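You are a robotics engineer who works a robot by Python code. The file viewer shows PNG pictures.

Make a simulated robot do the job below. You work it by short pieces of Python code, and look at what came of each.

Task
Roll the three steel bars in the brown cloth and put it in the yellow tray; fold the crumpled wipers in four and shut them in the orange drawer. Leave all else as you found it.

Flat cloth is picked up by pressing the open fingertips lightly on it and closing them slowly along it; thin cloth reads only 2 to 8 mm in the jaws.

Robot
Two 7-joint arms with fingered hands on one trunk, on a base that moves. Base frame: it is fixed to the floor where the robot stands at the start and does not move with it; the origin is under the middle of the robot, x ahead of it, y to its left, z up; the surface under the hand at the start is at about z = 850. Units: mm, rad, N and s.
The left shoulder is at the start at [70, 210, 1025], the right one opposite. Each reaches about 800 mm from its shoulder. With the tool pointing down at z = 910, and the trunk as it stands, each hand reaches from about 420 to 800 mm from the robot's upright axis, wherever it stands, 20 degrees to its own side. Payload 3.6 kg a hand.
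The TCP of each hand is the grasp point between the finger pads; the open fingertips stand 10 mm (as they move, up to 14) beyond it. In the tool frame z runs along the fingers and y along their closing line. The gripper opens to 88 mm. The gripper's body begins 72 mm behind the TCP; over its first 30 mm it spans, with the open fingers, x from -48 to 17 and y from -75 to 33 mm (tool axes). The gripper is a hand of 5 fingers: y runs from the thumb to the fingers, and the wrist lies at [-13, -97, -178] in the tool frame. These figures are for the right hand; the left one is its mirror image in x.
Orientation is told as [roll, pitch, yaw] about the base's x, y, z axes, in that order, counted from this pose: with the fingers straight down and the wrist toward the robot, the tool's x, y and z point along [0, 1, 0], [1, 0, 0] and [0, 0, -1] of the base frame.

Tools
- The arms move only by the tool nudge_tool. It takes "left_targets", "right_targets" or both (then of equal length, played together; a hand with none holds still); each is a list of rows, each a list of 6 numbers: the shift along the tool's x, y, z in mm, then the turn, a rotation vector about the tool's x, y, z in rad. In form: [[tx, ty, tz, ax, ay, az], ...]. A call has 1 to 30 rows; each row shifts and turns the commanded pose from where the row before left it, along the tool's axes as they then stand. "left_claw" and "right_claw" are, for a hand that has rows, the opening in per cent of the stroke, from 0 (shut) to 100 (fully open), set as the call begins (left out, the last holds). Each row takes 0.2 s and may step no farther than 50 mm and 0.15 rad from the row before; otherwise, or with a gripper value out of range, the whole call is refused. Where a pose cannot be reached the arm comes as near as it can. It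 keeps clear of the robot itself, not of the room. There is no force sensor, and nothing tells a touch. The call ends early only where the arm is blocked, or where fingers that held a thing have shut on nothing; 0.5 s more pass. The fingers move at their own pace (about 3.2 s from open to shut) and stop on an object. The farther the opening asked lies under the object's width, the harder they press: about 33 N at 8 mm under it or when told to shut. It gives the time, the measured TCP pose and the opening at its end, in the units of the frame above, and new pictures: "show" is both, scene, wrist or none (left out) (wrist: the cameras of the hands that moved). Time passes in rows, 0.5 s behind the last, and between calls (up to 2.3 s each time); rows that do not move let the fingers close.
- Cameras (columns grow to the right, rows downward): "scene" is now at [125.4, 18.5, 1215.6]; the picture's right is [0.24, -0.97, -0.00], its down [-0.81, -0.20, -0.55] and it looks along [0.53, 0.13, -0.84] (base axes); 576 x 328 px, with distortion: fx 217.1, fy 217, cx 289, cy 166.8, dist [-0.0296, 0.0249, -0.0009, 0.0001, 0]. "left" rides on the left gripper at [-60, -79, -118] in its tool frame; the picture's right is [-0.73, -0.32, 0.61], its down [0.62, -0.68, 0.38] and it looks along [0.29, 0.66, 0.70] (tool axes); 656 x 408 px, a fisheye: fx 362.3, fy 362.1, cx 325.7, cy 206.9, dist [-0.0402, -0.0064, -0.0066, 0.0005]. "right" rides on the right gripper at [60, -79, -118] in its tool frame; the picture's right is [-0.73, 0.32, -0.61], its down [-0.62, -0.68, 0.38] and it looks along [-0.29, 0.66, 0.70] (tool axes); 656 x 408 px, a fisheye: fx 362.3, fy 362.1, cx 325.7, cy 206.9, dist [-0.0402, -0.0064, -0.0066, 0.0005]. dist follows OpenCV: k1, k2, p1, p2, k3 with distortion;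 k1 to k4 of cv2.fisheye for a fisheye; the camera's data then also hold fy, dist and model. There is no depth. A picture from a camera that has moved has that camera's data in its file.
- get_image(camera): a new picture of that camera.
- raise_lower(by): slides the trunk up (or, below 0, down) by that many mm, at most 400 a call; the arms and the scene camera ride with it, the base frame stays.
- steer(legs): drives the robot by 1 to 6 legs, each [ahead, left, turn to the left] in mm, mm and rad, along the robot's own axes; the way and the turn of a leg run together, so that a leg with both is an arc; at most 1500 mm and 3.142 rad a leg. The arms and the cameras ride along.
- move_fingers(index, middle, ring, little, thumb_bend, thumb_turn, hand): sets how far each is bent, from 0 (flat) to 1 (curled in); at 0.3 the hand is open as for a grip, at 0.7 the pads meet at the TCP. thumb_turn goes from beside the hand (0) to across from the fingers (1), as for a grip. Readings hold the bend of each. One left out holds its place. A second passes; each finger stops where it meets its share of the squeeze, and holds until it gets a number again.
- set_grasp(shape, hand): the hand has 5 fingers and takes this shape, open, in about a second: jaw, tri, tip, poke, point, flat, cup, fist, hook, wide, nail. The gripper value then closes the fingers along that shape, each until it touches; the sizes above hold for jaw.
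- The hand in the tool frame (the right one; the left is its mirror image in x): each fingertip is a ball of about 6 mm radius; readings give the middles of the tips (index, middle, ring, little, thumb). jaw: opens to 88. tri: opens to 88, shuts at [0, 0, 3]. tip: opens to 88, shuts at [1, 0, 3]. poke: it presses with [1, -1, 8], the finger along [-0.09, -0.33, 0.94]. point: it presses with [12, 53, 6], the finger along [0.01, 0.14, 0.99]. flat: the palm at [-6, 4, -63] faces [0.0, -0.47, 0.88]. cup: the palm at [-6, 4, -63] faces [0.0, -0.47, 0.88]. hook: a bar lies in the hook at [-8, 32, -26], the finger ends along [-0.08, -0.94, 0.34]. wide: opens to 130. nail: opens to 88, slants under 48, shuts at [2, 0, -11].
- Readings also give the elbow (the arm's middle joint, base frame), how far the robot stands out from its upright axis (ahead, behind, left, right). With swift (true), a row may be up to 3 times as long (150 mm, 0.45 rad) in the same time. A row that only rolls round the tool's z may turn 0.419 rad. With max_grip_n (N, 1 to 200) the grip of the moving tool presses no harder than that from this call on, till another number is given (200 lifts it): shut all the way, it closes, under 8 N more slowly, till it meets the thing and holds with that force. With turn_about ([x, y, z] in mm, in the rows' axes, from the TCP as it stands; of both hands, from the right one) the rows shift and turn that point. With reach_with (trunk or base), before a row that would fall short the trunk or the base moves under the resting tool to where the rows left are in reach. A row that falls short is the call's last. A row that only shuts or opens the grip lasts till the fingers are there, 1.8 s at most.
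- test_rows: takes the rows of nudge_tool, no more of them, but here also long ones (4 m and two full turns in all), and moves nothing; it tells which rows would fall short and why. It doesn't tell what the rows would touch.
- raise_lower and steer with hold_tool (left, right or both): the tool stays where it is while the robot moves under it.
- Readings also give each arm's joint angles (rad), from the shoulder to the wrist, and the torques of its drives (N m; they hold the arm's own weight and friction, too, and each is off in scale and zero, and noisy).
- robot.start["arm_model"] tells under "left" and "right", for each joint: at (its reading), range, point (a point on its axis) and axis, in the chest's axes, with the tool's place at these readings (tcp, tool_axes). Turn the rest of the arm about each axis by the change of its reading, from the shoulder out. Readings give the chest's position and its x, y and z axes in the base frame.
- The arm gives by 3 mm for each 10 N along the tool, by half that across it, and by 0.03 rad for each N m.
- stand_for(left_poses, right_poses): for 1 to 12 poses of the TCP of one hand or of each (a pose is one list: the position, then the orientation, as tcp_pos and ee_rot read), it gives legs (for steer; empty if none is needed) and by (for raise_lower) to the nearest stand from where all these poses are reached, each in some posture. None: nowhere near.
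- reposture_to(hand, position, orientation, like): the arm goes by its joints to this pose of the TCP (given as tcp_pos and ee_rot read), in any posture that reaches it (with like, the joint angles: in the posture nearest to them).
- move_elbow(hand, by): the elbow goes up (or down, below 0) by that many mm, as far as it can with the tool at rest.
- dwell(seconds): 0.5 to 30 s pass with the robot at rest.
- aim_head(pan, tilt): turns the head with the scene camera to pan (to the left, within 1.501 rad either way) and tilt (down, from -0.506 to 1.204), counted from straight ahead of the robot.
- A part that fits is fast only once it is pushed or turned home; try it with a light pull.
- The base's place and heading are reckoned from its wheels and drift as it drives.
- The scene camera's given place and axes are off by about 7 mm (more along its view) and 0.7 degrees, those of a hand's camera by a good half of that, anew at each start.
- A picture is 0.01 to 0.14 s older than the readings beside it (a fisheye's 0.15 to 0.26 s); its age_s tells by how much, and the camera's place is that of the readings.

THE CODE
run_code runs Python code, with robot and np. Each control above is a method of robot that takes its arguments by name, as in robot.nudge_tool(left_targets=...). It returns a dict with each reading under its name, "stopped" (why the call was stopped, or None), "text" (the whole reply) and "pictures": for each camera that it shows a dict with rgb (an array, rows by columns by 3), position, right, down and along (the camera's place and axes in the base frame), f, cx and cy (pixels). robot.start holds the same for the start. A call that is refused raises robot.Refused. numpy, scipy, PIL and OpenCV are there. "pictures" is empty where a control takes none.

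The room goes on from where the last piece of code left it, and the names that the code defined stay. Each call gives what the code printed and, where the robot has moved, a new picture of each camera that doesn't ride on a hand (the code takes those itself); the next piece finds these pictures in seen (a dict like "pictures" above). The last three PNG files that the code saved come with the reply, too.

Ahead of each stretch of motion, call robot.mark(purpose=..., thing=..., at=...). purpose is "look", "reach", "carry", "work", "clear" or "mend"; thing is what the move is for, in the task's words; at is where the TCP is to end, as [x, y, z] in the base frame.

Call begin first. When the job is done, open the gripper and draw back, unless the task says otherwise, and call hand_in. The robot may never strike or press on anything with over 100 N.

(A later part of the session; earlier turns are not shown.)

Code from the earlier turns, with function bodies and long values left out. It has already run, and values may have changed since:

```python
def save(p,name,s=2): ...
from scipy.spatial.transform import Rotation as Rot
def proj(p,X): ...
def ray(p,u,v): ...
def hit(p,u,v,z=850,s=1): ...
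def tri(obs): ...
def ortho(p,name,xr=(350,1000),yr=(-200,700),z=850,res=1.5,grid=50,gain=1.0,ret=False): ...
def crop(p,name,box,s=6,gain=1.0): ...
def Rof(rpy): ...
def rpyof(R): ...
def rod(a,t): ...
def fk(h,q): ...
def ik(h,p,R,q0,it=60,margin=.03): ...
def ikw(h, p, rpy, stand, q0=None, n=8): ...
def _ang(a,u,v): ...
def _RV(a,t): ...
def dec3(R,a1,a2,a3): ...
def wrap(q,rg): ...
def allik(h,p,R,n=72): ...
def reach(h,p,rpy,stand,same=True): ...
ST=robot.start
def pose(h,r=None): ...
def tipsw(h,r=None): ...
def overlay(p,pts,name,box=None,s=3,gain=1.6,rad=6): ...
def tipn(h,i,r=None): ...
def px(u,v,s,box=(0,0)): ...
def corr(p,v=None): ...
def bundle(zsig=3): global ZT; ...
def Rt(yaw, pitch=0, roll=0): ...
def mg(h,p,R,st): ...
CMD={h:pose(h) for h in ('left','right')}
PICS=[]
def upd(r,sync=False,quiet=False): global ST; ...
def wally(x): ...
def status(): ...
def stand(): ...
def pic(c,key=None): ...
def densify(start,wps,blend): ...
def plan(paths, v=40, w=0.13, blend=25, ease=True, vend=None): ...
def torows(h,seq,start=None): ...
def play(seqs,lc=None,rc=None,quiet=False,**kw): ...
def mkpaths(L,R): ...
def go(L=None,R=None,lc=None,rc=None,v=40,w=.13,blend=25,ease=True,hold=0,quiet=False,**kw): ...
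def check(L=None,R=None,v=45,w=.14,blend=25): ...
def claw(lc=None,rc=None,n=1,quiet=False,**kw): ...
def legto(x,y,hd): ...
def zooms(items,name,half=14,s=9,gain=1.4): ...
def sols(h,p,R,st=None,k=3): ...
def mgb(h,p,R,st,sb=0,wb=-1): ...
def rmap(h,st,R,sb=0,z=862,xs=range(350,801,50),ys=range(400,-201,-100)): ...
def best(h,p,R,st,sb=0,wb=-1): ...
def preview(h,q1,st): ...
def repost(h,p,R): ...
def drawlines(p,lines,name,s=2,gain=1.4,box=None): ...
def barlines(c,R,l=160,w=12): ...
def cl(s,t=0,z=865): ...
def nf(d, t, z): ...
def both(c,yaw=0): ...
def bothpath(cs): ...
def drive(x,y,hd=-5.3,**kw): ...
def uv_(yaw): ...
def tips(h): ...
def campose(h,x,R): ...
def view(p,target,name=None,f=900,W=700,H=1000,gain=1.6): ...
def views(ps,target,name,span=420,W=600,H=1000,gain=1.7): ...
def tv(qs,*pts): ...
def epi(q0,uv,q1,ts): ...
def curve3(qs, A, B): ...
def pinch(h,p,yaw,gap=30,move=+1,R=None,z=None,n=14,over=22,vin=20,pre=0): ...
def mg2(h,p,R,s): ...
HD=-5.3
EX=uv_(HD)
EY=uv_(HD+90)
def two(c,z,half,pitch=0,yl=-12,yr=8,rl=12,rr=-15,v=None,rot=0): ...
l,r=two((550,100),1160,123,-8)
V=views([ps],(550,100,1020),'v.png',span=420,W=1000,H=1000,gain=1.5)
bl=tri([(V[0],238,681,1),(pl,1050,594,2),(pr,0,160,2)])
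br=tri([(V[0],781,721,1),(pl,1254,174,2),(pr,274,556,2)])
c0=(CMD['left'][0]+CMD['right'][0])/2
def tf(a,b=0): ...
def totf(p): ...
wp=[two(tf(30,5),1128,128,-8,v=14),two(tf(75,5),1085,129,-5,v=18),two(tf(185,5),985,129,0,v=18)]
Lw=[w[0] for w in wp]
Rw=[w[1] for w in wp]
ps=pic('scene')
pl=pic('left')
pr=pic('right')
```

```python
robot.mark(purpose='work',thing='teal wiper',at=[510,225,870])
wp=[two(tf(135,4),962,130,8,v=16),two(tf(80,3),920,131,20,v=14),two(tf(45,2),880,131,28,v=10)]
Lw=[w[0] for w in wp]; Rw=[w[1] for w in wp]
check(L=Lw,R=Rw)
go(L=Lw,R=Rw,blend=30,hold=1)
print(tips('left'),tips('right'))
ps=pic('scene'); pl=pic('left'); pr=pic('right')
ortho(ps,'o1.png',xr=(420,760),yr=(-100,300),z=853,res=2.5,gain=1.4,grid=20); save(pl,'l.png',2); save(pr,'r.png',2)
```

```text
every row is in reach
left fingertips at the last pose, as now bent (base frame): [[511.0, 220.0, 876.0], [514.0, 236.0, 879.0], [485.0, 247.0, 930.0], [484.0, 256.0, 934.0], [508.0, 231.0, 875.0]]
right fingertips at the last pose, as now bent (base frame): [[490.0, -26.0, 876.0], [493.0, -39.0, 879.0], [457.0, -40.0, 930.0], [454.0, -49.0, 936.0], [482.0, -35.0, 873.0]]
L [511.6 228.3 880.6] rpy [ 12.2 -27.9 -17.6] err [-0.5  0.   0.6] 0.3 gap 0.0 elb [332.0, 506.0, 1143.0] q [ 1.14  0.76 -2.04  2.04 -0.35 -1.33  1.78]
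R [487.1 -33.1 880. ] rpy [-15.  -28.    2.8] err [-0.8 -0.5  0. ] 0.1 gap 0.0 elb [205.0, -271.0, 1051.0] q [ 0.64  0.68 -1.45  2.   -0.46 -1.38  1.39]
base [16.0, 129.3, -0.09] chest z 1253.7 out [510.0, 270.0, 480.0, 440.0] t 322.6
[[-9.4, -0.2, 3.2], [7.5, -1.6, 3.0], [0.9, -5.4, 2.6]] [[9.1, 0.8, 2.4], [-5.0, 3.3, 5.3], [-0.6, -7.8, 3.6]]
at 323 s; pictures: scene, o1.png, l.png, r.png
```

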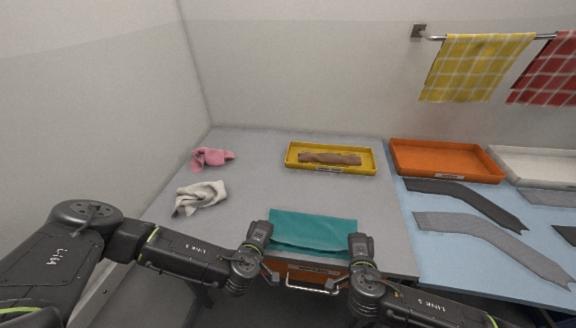

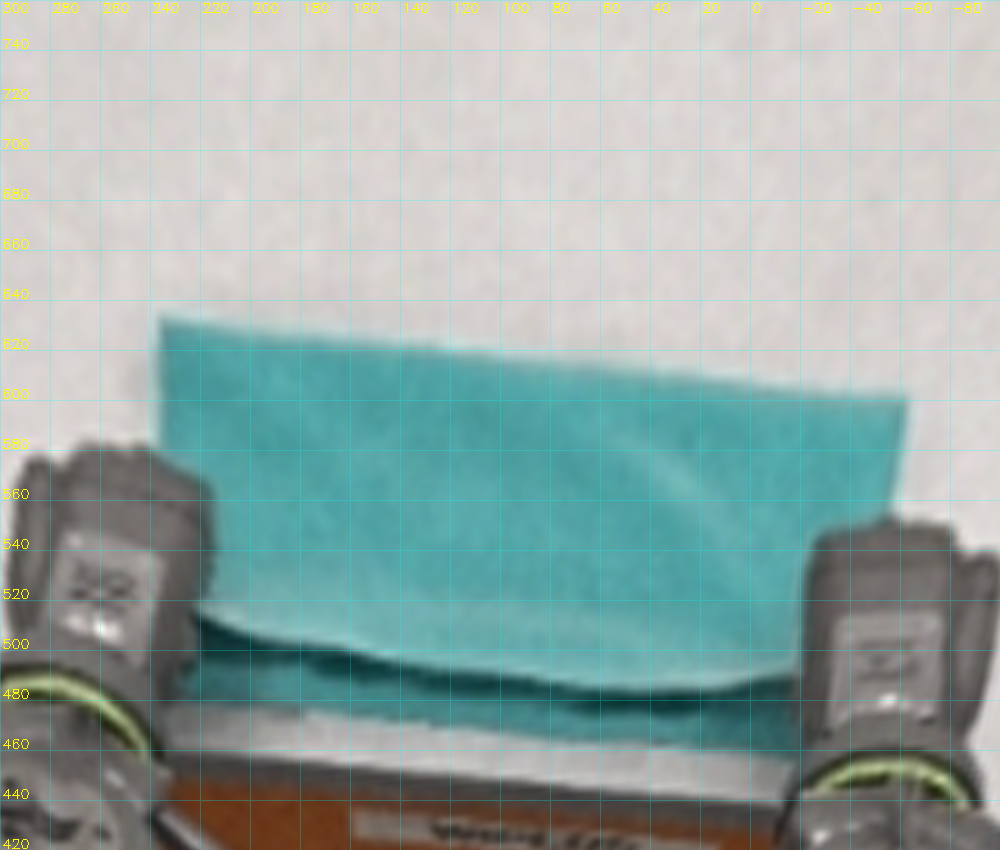

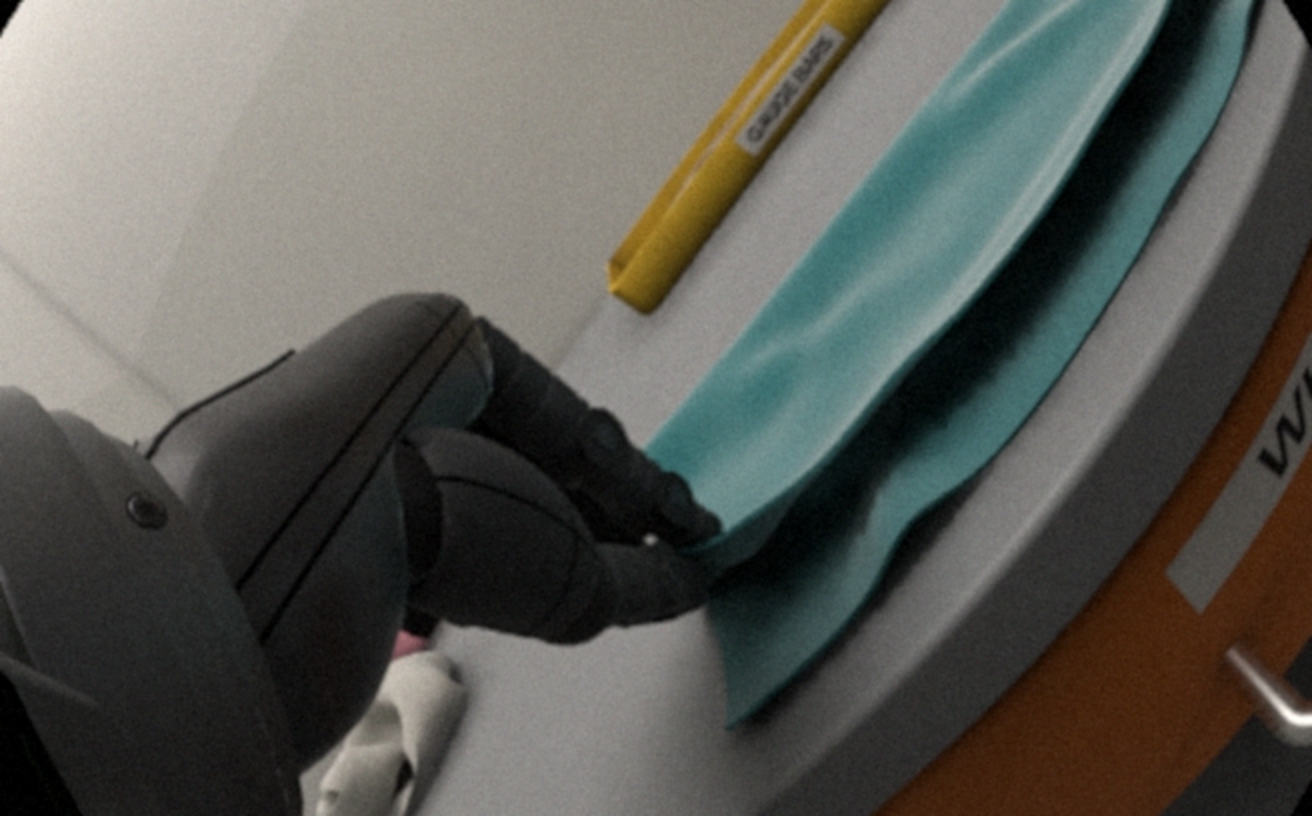

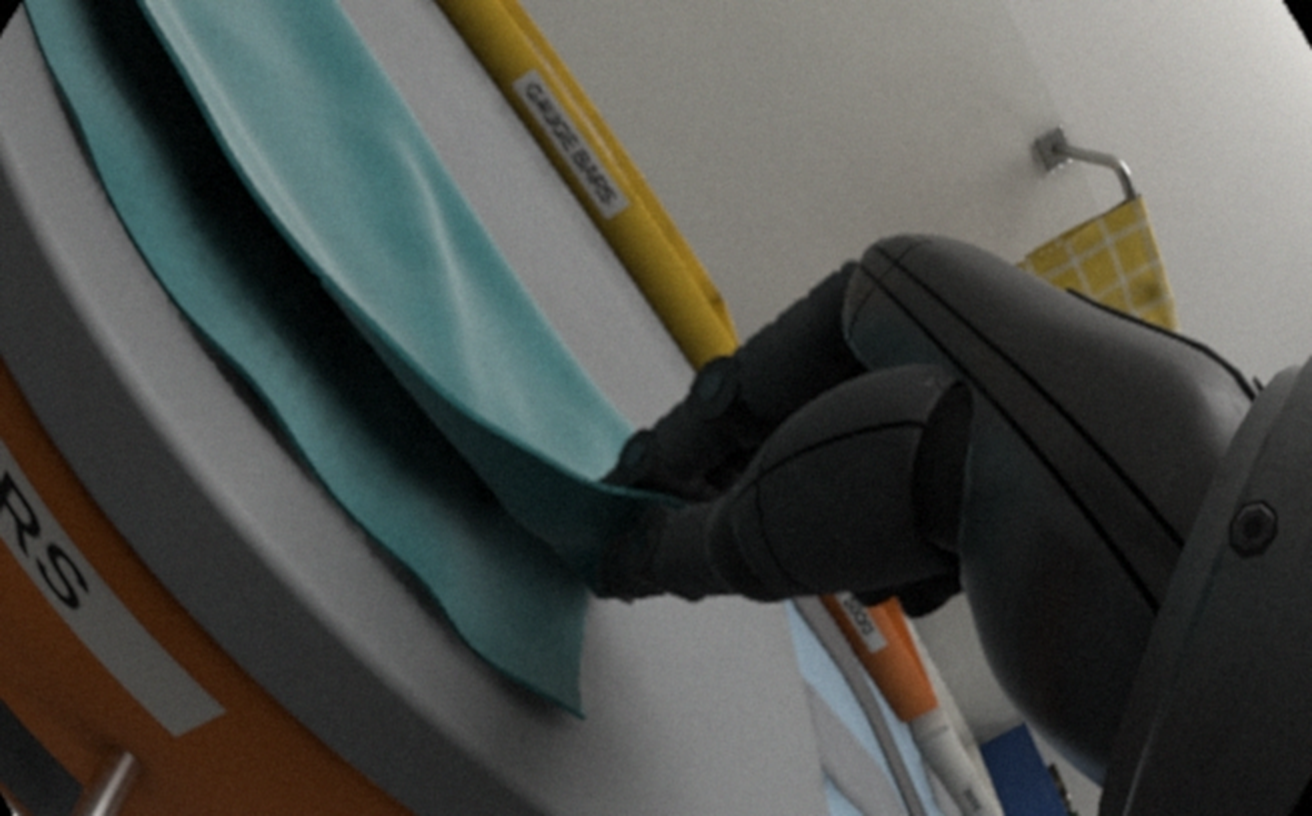

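```python
robot.mark(purpose='clear',thing='teal wiper',at=[470,235,930])
l,r=two(tf(42,2),871,131,30,v=5); go(L=[l],R=[r],quiet=True)
wp=[two(tf(41,2),872,131,30,v=.5),two(tf(22,2),884,133,30,v=8),two(tf(5,2),940,140,15,v=22)]
go(L=[w[0] for w in wp],R=[w[1] for w in wp],lc=30,rc=30,blend=12)
ps=pic('scene'); pl=pic('left'); pr=pic('right')
ortho(ps,'o1.png',xr=(420,760),yr=(-100,300),z=853,res=2.5,gain=1.4,grid=20); save(pl,'l.png',2); save(pr,'r.png',2)
```

```text
L [472.7 241.2 940.4] rpy [ 11.9 -15.  -17.2] err [-0.4  0.3  0.4] 0.1 gap 28.3 elb [300.0, 544.0, 1147.0] q [ 1.04  0.93 -1.68  2.33  0.03 -1.39  1.38]
R [447.4 -37.7 940.4] rpy [-15.1 -15.    2.7] err [0.2 0.2 0.4] 0.1 gap 29.4 elb [83.0, -149.0, 952.0] q [-0.    0.25 -0.53  2.28 -0.38 -1.41  0.34]
base [16.0, 129.3, -0.09] chest z 1253.5 out [490.0, 270.0, 500.0, 340.0] t 327.2
at 327 s; pictures: scene, o1.png, l.png, r.png
```

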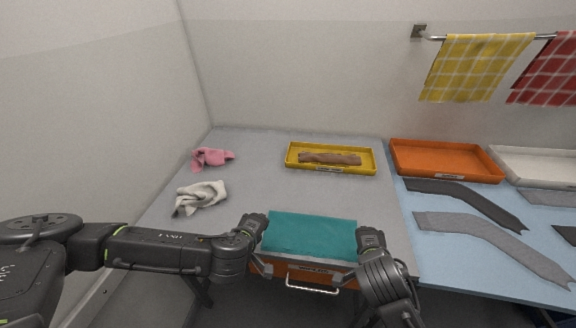

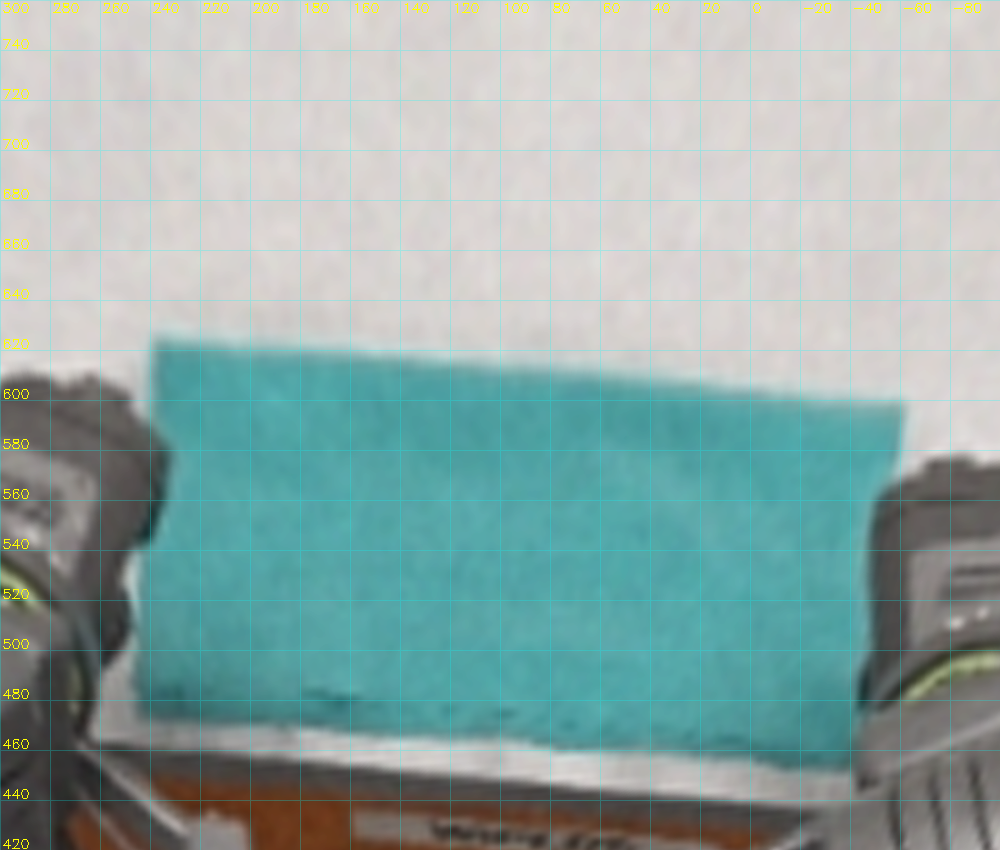

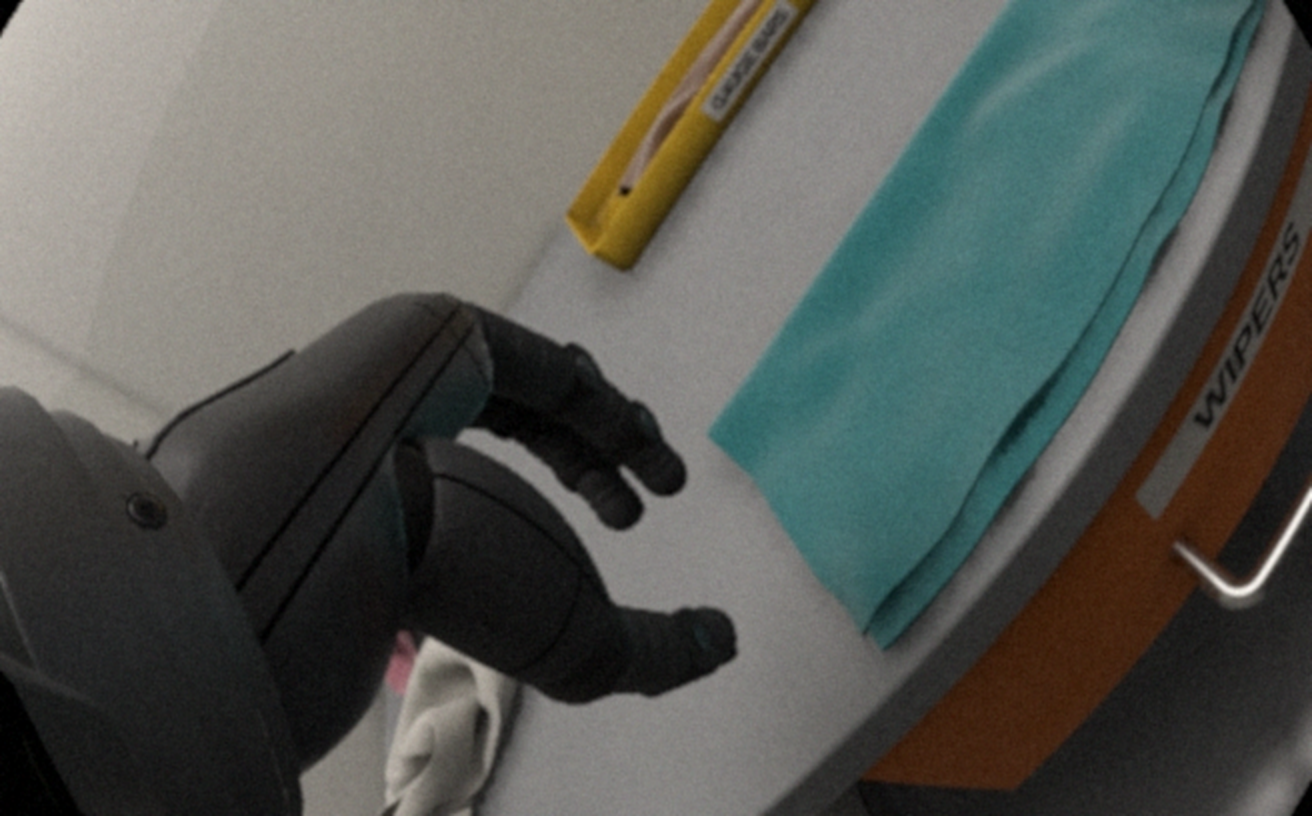

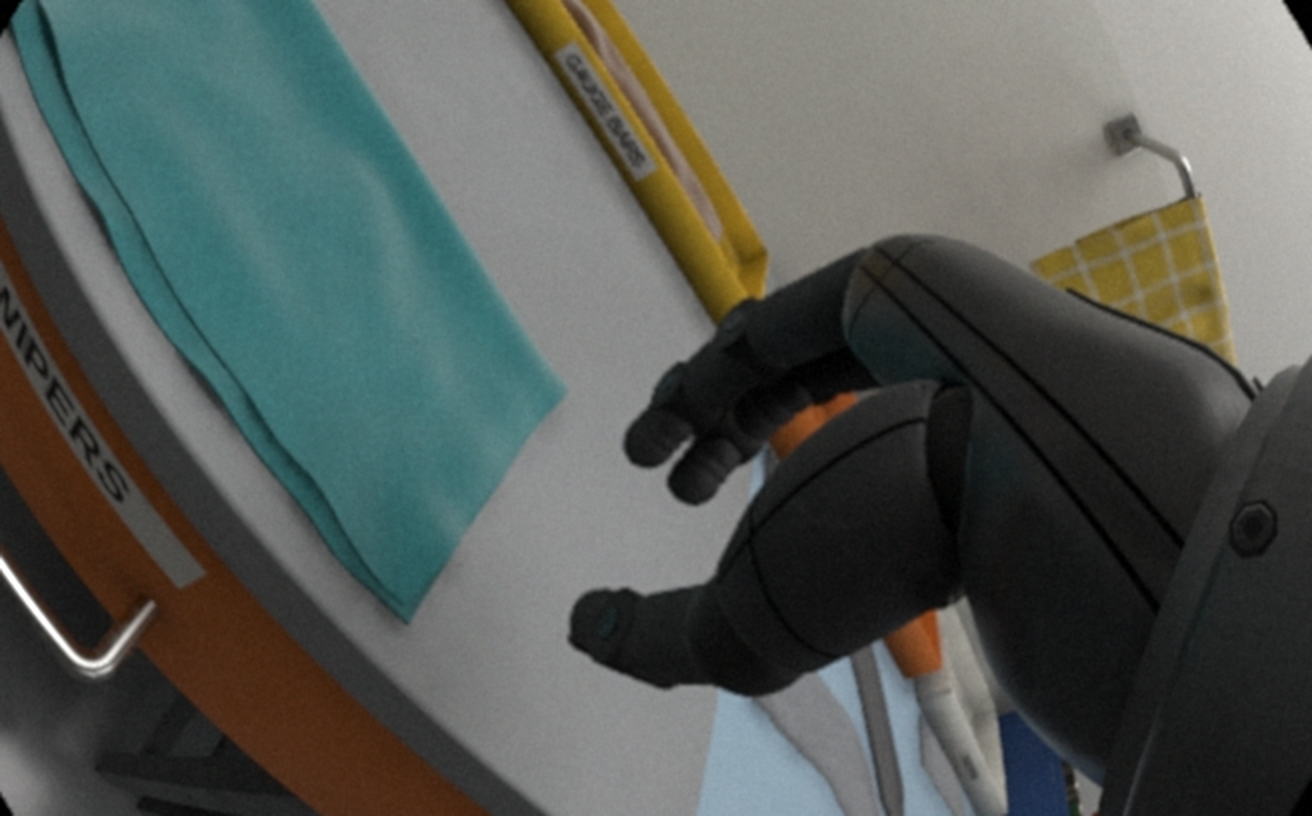

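```python
V=views([ps],(430,90,760),'v.png',span=300,W=1400,H=800,gain=1.6)
cand=[(i,p['cam'],np.round(p['position'])) for i,p in enumerate(PICS) if p['cam']=='right' and abs(p['st']['clock']-255.1)<.3]; print(cand)
pc_=corr(PICS[cand[0][0]]); crop(pc_,'c.png',(0,0,240,300),4,2.2)
```

```text
[(133, 'right', array([ 503., -142., 1188.]))]
at 327 s; pictures: v.png, c.png
```

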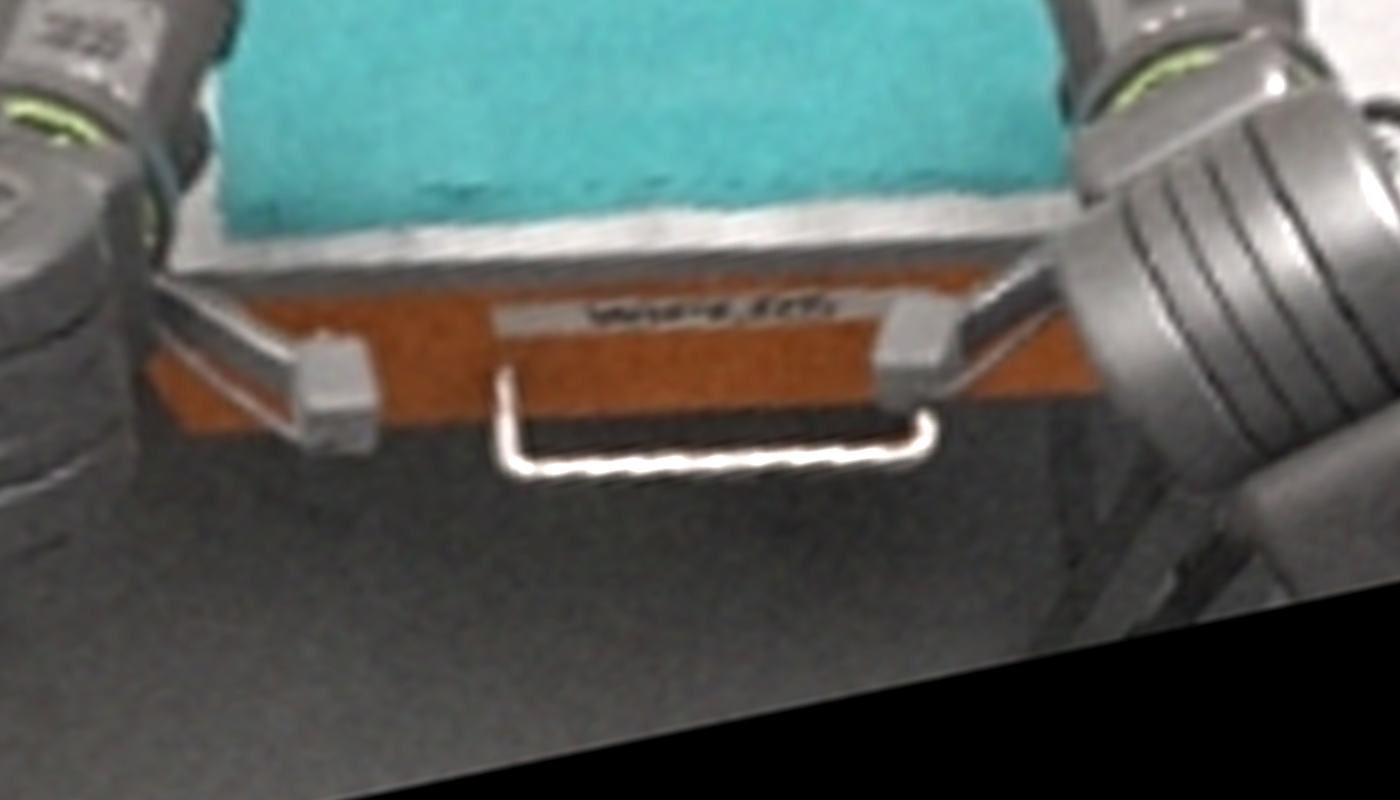

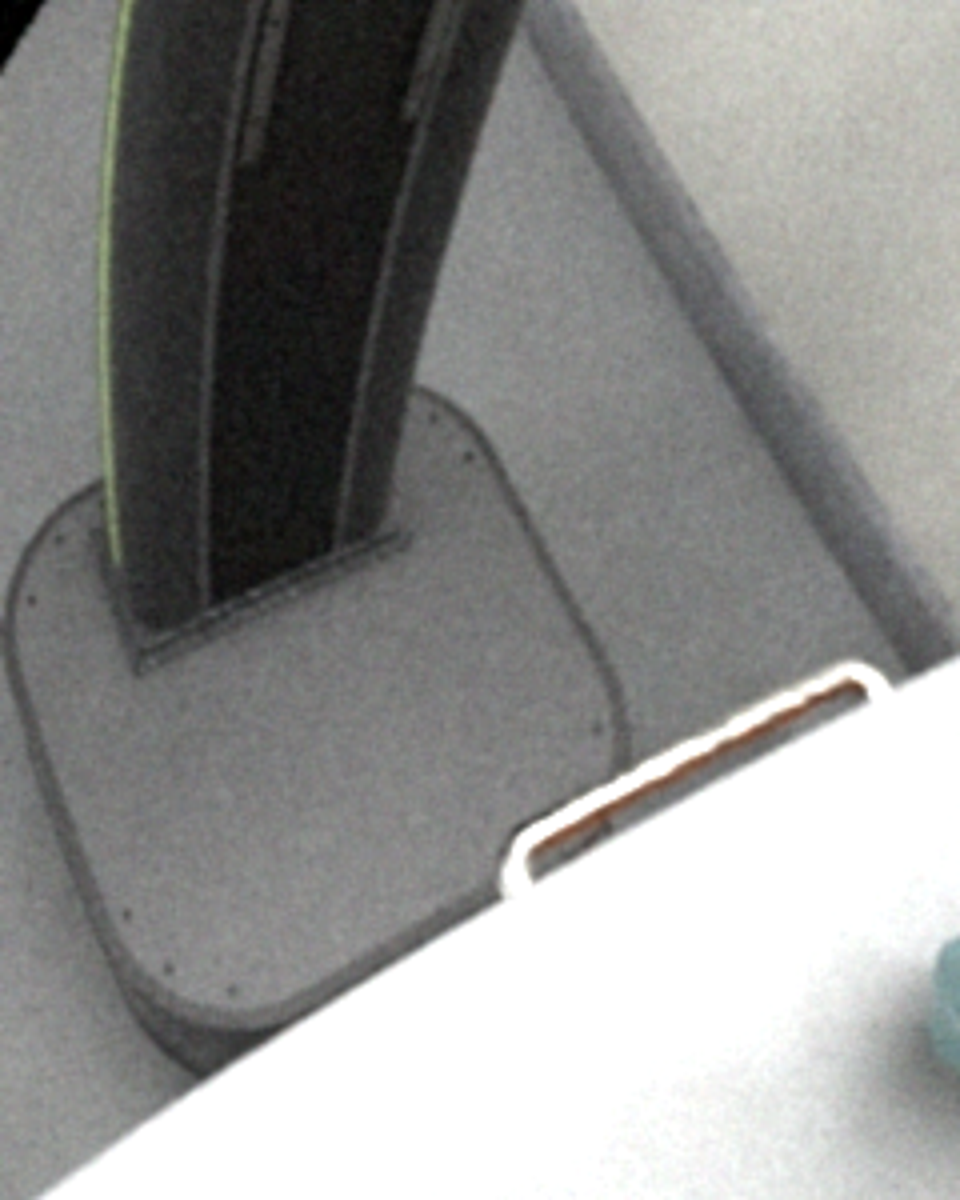

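```python
b=pc_['st']['robot x, y, heading']; Rb=Rot.from_euler('z',b[2]).as_matrix(); ob=np.array([b[0],b[1],0])
for z in (200,250,300,350):
    print(z,[((hit(pc_,u,v,z,4)-ob)@Rb).round() for u,v in ((140,670),(410,540),(168,968),(600,728))])
for xf in (-120,-90,-60):
    out=[]
    for u,v in ((250,0),(455,0),(210,600),(340,550)):
        d=ray(pc_,(u+.5)/4-.5,(v+.5)/4-.5)@Rb; o=(pc_['position']-ob)@Rb; out.append((o+d*(xf-o[0])/d[0]).round())
    print(xf,out)
print('L root',tri([(V[0],503,372,1),(pl,1180,545,2)]),'L corner',tri([(V[0],515,465,1),(pl,1240,592,2)]))
print('R corner',tri([(V[0],925,445,1),(pr,92,665,2)]))
print('label',tri([(V[0],497,340,1),(pl,1157,518,2)]),tri([(V[0],492,308,1),(pl,1136,497,2)]))
print('drawer BL',tri([(V[0],185,435,1),(pl,1015,790,2)]))
```

```text
200 [array([ -86., -107.,  200.]), array([-90., 145., 200.]), array([ 126., -178.,  200.]), array([123., 213., 200.])]
250 [array([ -59., -113.,  250.]), array([-63., 126., 250.]), array([ 142., -180.,  250.]), array([139., 191., 250.])]
300 [array([ -32., -119.,  300.]), array([-36., 107., 300.]), array([ 159., -183.,  300.]), array([156., 169., 300.])]
350 [array([  -5., -125.,  350.]), array([ -8.,  88., 350.]), array([ 175., -185.,  350.]), array([172., 146., 350.])]
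-120 [array([-120.,  -40.,  745.]), array([-120.,   87.,  713.]), array([-120.,  -30.,  190.]), array([-120.,   93.,  177.])]
-90 [array([-90., -49., 768.]), array([-90.,  70., 738.]), array([-90., -40., 242.]), array([-90.,  77., 230.])]
-60 [array([-60., -59., 791.]), array([-60.,  53., 763.]), array([-60., -51., 295.]), array([-60.,  60., 283.])]
L root (array([456.1, 162.1, 752.7]), [1.0, 1.0]) L corner (array([426.7, 161.9, 730.3]), [1.7, 1.7])
R corner (array([415.5,   3.1, 717.4]), [0.6, 0.6])
label (array([456.1, 161.9, 785. ]), [1.8, 1.8]) (array([460.7, 161.7, 801.6]), [1.2, 1.2])
drawer BL (array([479.9, 300.5, 673.2]), [0.3, 0.3])
at 327 s; pictures: none, as the robot has not moved
```

```python
old=[corr(p) for p in PICS if p['cam']=='left' and abs(p['st']['clock']-222.7)<.3][0]
print('L corner',tri([(V[0],515,465,1),(pl,1240,592,2),(old,1275,410,2),(pc_,862,674,4)]))
print('R corner',tri([(V[0],925,445,1),(pr,92,665,2),(old,1298,178,2),(pc_,517,858,4)]))
print('L root',tri([(V[0],503,372,1),(pl,1180,545,2),(old,1213,393,2)]))
print('R root',tri([(pr,152,605,2),(old,1246,161,2)]))
s=stand()
print(s)
for cz in (1253,1170,1100):
    s2=s[:3]+(cz,)
    print(cz,'leg',[[round(float(mgb('right',(x,12+(420-x)*.093,738),Rt(HD+yw,0,rl),s2)),2) for x in (425,330,240,160)] for yw,rl in ((90,-35),(90,-20),(70,-30))])
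    print(cz,'bar',[[round(float(mgb('right',(x,30+(420-x)*.093,738),Rt(HD+yw,pt,0),s2)),2) for x in (412,330,240,160)] for yw,pt in ((0,25),(30,25),(0,45))])
```

```text
L corner (array([419.8, 163.2, 750.1]), [2.3, 2.7, 2.5, 3.0])
R corner (array([406. ,   9.9, 750.1]), [2.8, 2.6, 2.9, 3.2])
L root (array([459.7, 161.8, 744.5]), [1.4, 0.9, 0.5])
R root (array([ 4.47e+02, -1.00e-01,  7.42e+02]), [0.3, 0.3])
(16.0, 129.3, -0.09, 1253.5)
1253 leg [[0.85, 0.63, 0.51, 0.48], [0.91, 0.64, 0.48, 0.41], [0.8, 0.59, 0.49, 0.47]]
1253 bar [[0.63, 0.65, 0.55, 0.43], [0.85, 0.71, 0.63, 0.65], [0.59, 0.57, 0.49, 0.35]]
1170 leg [[0.56, 0.32, 0.19, 0.15], [0.63, 0.36, 0.17, 0.09], [0.51, 0.29, 0.17, 0.15]]
1170 bar [[0.55, 0.43, 0.38, 0.35], [0.53, 0.37, 0.29, 0.31], [0.64, 0.6, 0.43, 0.29]]
1100 leg [[0.36, 0.1, -1.0, -1.0], [0.45, 0.16, -1.0, -1.0], [0.31, 0.07, -1.0, -1.0]]
1100 bar [[0.33, 0.19, 0.14, 0.18], [0.3, 0.13, 0.03, 0.05], [0.47, 0.38, 0.36, 0.26]]
at 327 s; pictures: none, as the robot has not moved
```

```python
def T3(a,b,z): p=tf(a,b); return np.array([p[0],p[1],z])
RH=Rt(HD+6,30,0); H0=T3(-42,-45,744)+8*RH[:,2]
Rw=[(T3(-55,-90,900),Rt(HD+8,22,-5),30),(H0-75*RH[:,2],RH,30),(H0-35*RH[:,2],RH,14)]
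Lw=[(T3(50,110,960),Rt(HD-35,5,5),30),(T3(110,50,960),Rt(HD-65),30),(T3(140,20,950),Rt(HD-85),30)]
check(R=Rw+[(H0,RH),(H0-255*EX,RH)])
robot.mark(purpose='reach',thing='orange drawer',at=H0.round(1).tolist())
check(L=Lw,R=Rw)
```

```text
right hand would fall short: row 16 (row 16: the arm would meet the robot's body; short by 31.0 mm and 0.0 rad; no clear posture reaches the last pose from here; it does with the base 0.0 mm ahead and 100.0 to the left; it does with the tool turned by [0.0, 0.262, 0.0] rad about the base axes; with reach_with the robot looks for a place from which the rows are in reach)
right fingertips at the last pose, as now bent (base frame): [[179.0, 90.0, 744.0], [178.0, 76.0, 745.0], [130.0, 61.0, 775.0], [127.0, 51.0, 778.0], [141.0, 82.0, 723.0]]
every row is in reach
left fingertips at the last pose, as now bent (base frame): [[588.0, 86.0, 946.0], [603.0, 86.0, 947.0], [617.0, 113.0, 997.0], [627.0, 114.0, 1002.0], [595.0, 129.0, 947.0]]
right fingertips at the last pose, as now bent (base frame): [[415.0, 66.0, 775.0], [415.0, 52.0, 775.0], [367.0, 37.0, 805.0], [364.0, 27.0, 809.0], [378.0, 58.0, 754.0]]
at 327 s; pictures: scene
```

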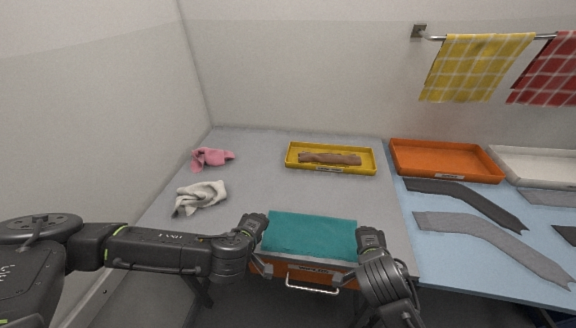

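```python
go(L=Lw,R=Rw,lc=50,rc=28,blend=40,max_grip_n=8)
pr=pic('right'); ps=pic('scene'); pl=pic('left')
bar=[T3(0,62,744),T3(-42,62,744),T3(-42,-100,743),T3(0,-100,742)]
drawlines(pr,[bar],'r.png',2,1.6); save(pl,'l.png',2)
```

```text
L [595.3 107.3 950.5] rpy [  0.1  -0.2 -90.3] err [-0.9  0.3  0.5] 0.2 gap 50.6 elb [396.0, 401.0, 1188.0] q [ 1.35  0.41 -1.6   1.15  1.95 -0.93 -0.94]
R [394.6  58.5 767.4] rpy [  0.  -29.8   0.6] err [-0.9 -0.4  0. ] 0.2 gap 27.8 elb [-0.0, -130.0, 956.0] q [-0.27  0.22 -0.73  1.74 -1.17 -0.66  1.35]
base [16.0, 129.3, -0.09] chest z 1253.7 out [640.0, 270.0, 370.0, 330.0] t 330.3
at 330 s; pictures: scene, r.png, l.png
```

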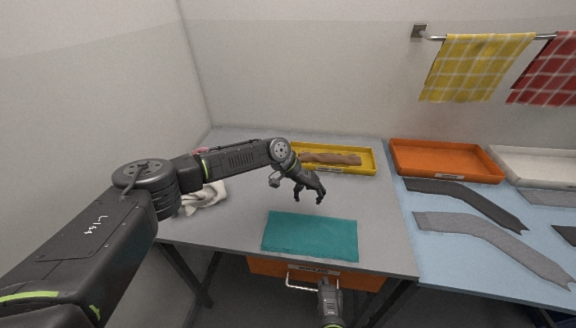

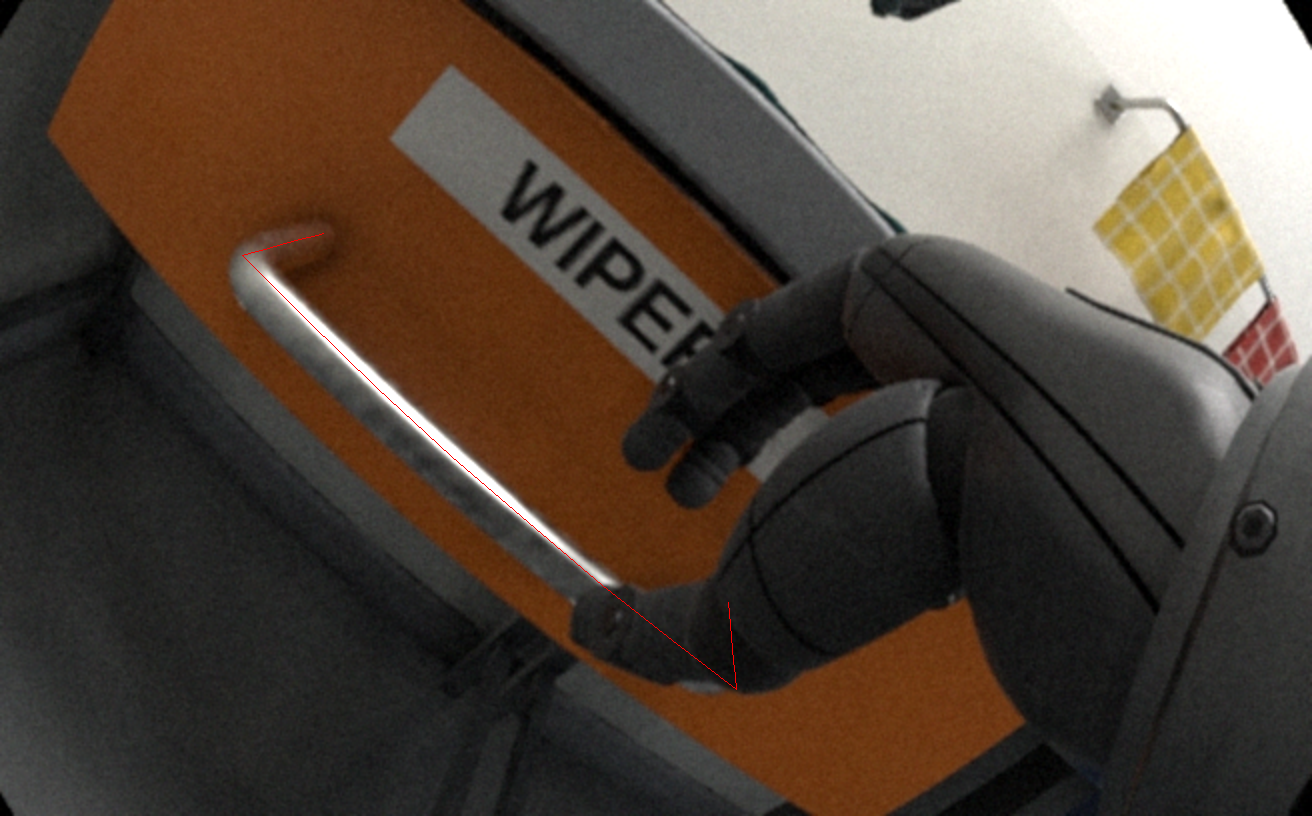

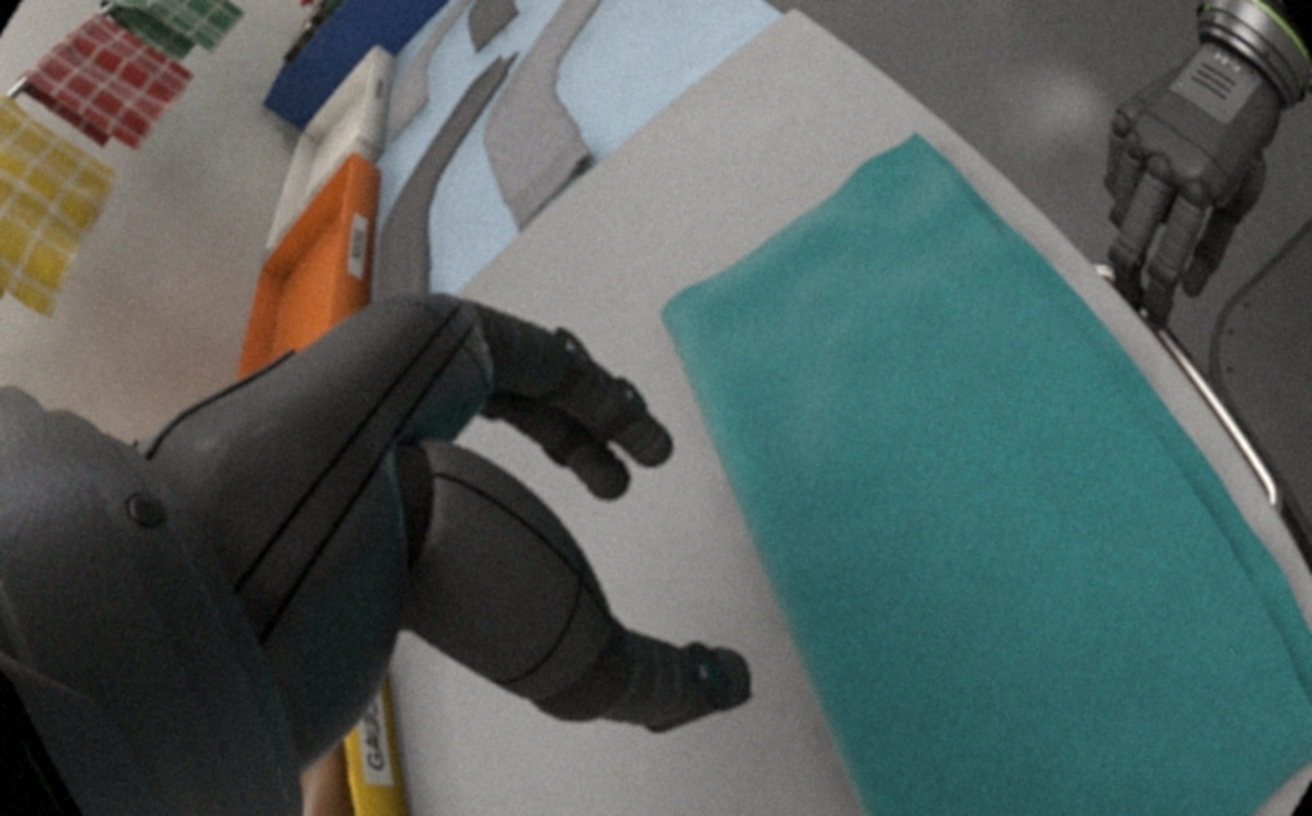

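```python
B0=T3(-42.5,-45,742.5); H0=B0+6*RH[:,2]
go(R=[(H0,RH,8)],quiet=True)
claw(rc=0,max_grip_n=30,quiet=True); print(ST['right_finger_gap'],tips('right'))
robot.mark(purpose='work',thing='orange drawer',at=(H0-250*EX).round(1).tolist())
go(R=[(H0-30*EX,RH,7)])
print(ST['right_finger_gap'],tips('right'))
pr=pic('right'); save(pr,'r.png',2)
```

```text
0.0 [[8.2, 2.5, 2.9], [-7.8, 0.8, 0.4], [0.7, -5.7, 2.1]]
L [596.4 107.1 949.9] rpy [  0.1  -0.2 -90.2] err [ 0.2  0.1 -0.1] 0.2 gap 50.6 elb [396.0, 402.0, 1188.0] q [ 1.35  0.41 -1.6   1.16  1.94 -0.93 -0.94]
R [383.8  61.3 734. ] rpy [  0.2 -29.9   0.4] err [ 2.1 -0.6 -3.3] 0.3 gap 0.0 elb [7.0, -133.0, 954.0] q [-0.24  0.24 -0.79  1.61 -1.31 -0.68  1.56]
base [16.1, 129.3, -0.09] chest z 1253.2 out [640.0, 270.0, 370.0, 330.0] t 335.7
0.0 [[8.1, 3.6, 4.5], [-7.8, 0.8, 0.4], [0.7, -5.7, 2.1]]
at 336 s; pictures: scene, r.png
```

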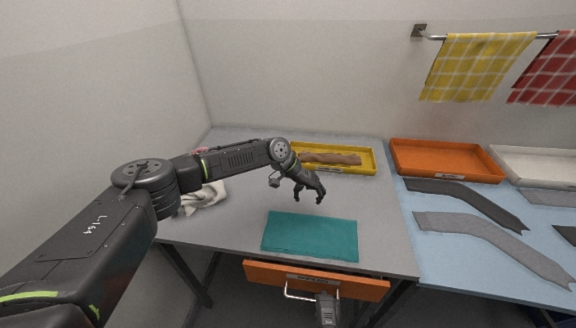

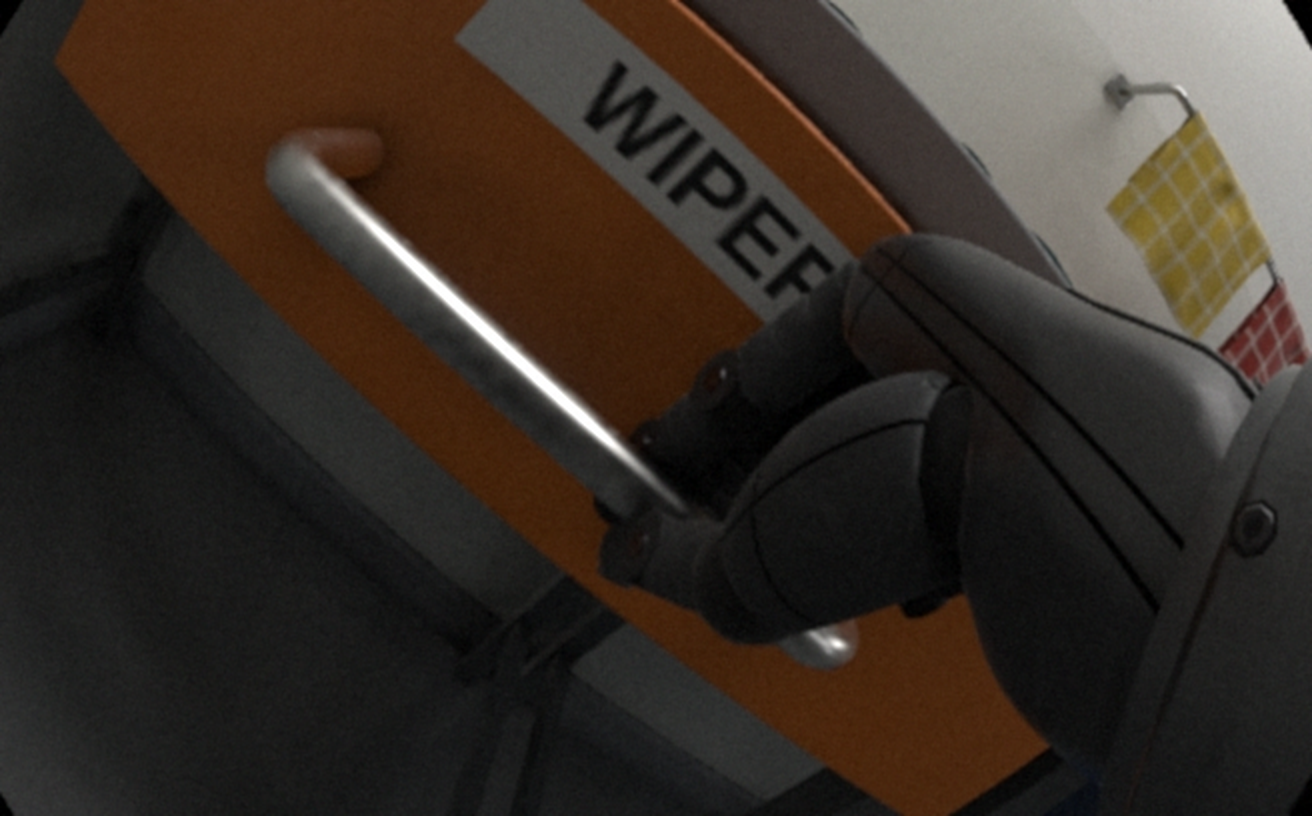

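```python
def hpose(d,pt):
    R=Rt(HD+5,pt,0); return (T3(-42.5-d,-45,742.5)+9*R[:,2],R)
go(R=[hpose(170,23)+(16,)])
print(ST['right_finger_gap'],tips('right'))
ps=pic('scene'); pl=pic('left'); pr=pic('right')
V=views([ps],(370,100,760),'v.png',span=400,W=1400,H=900,gain=1.6); save(pl,'l.png',2)
```

```text
L [596.  107.1 949.9] rpy [  0.1  -0.2 -90.2] err [-0.2  0.1 -0.1] 0.2 gap 50.6 elb [396.0, 401.0, 1188.0] q [ 1.35  0.41 -1.6   1.15  1.94 -0.93 -0.94]
R [244.2  74.3 732.8] rpy [  0.1 -23.3  -0.6] err [ 1.4 -0.5 -1.4] 0.4 gap 0.0 elb [-77.0, -147.0, 986.0] q [-0.53  0.31 -0.88  1.78 -1.43 -0.83  1.59]
base [16.0, 129.3, -0.09] chest z 1252.8 out [640.0, 270.0, 370.0, 350.0] t 338.2
0.0 [[8.1, 3.6, 4.5], [-9.3, -1.7, 2.0], [0.7, -5.0, 2.1]]
at 338 s; pictures: scene, v.png, l.png
```

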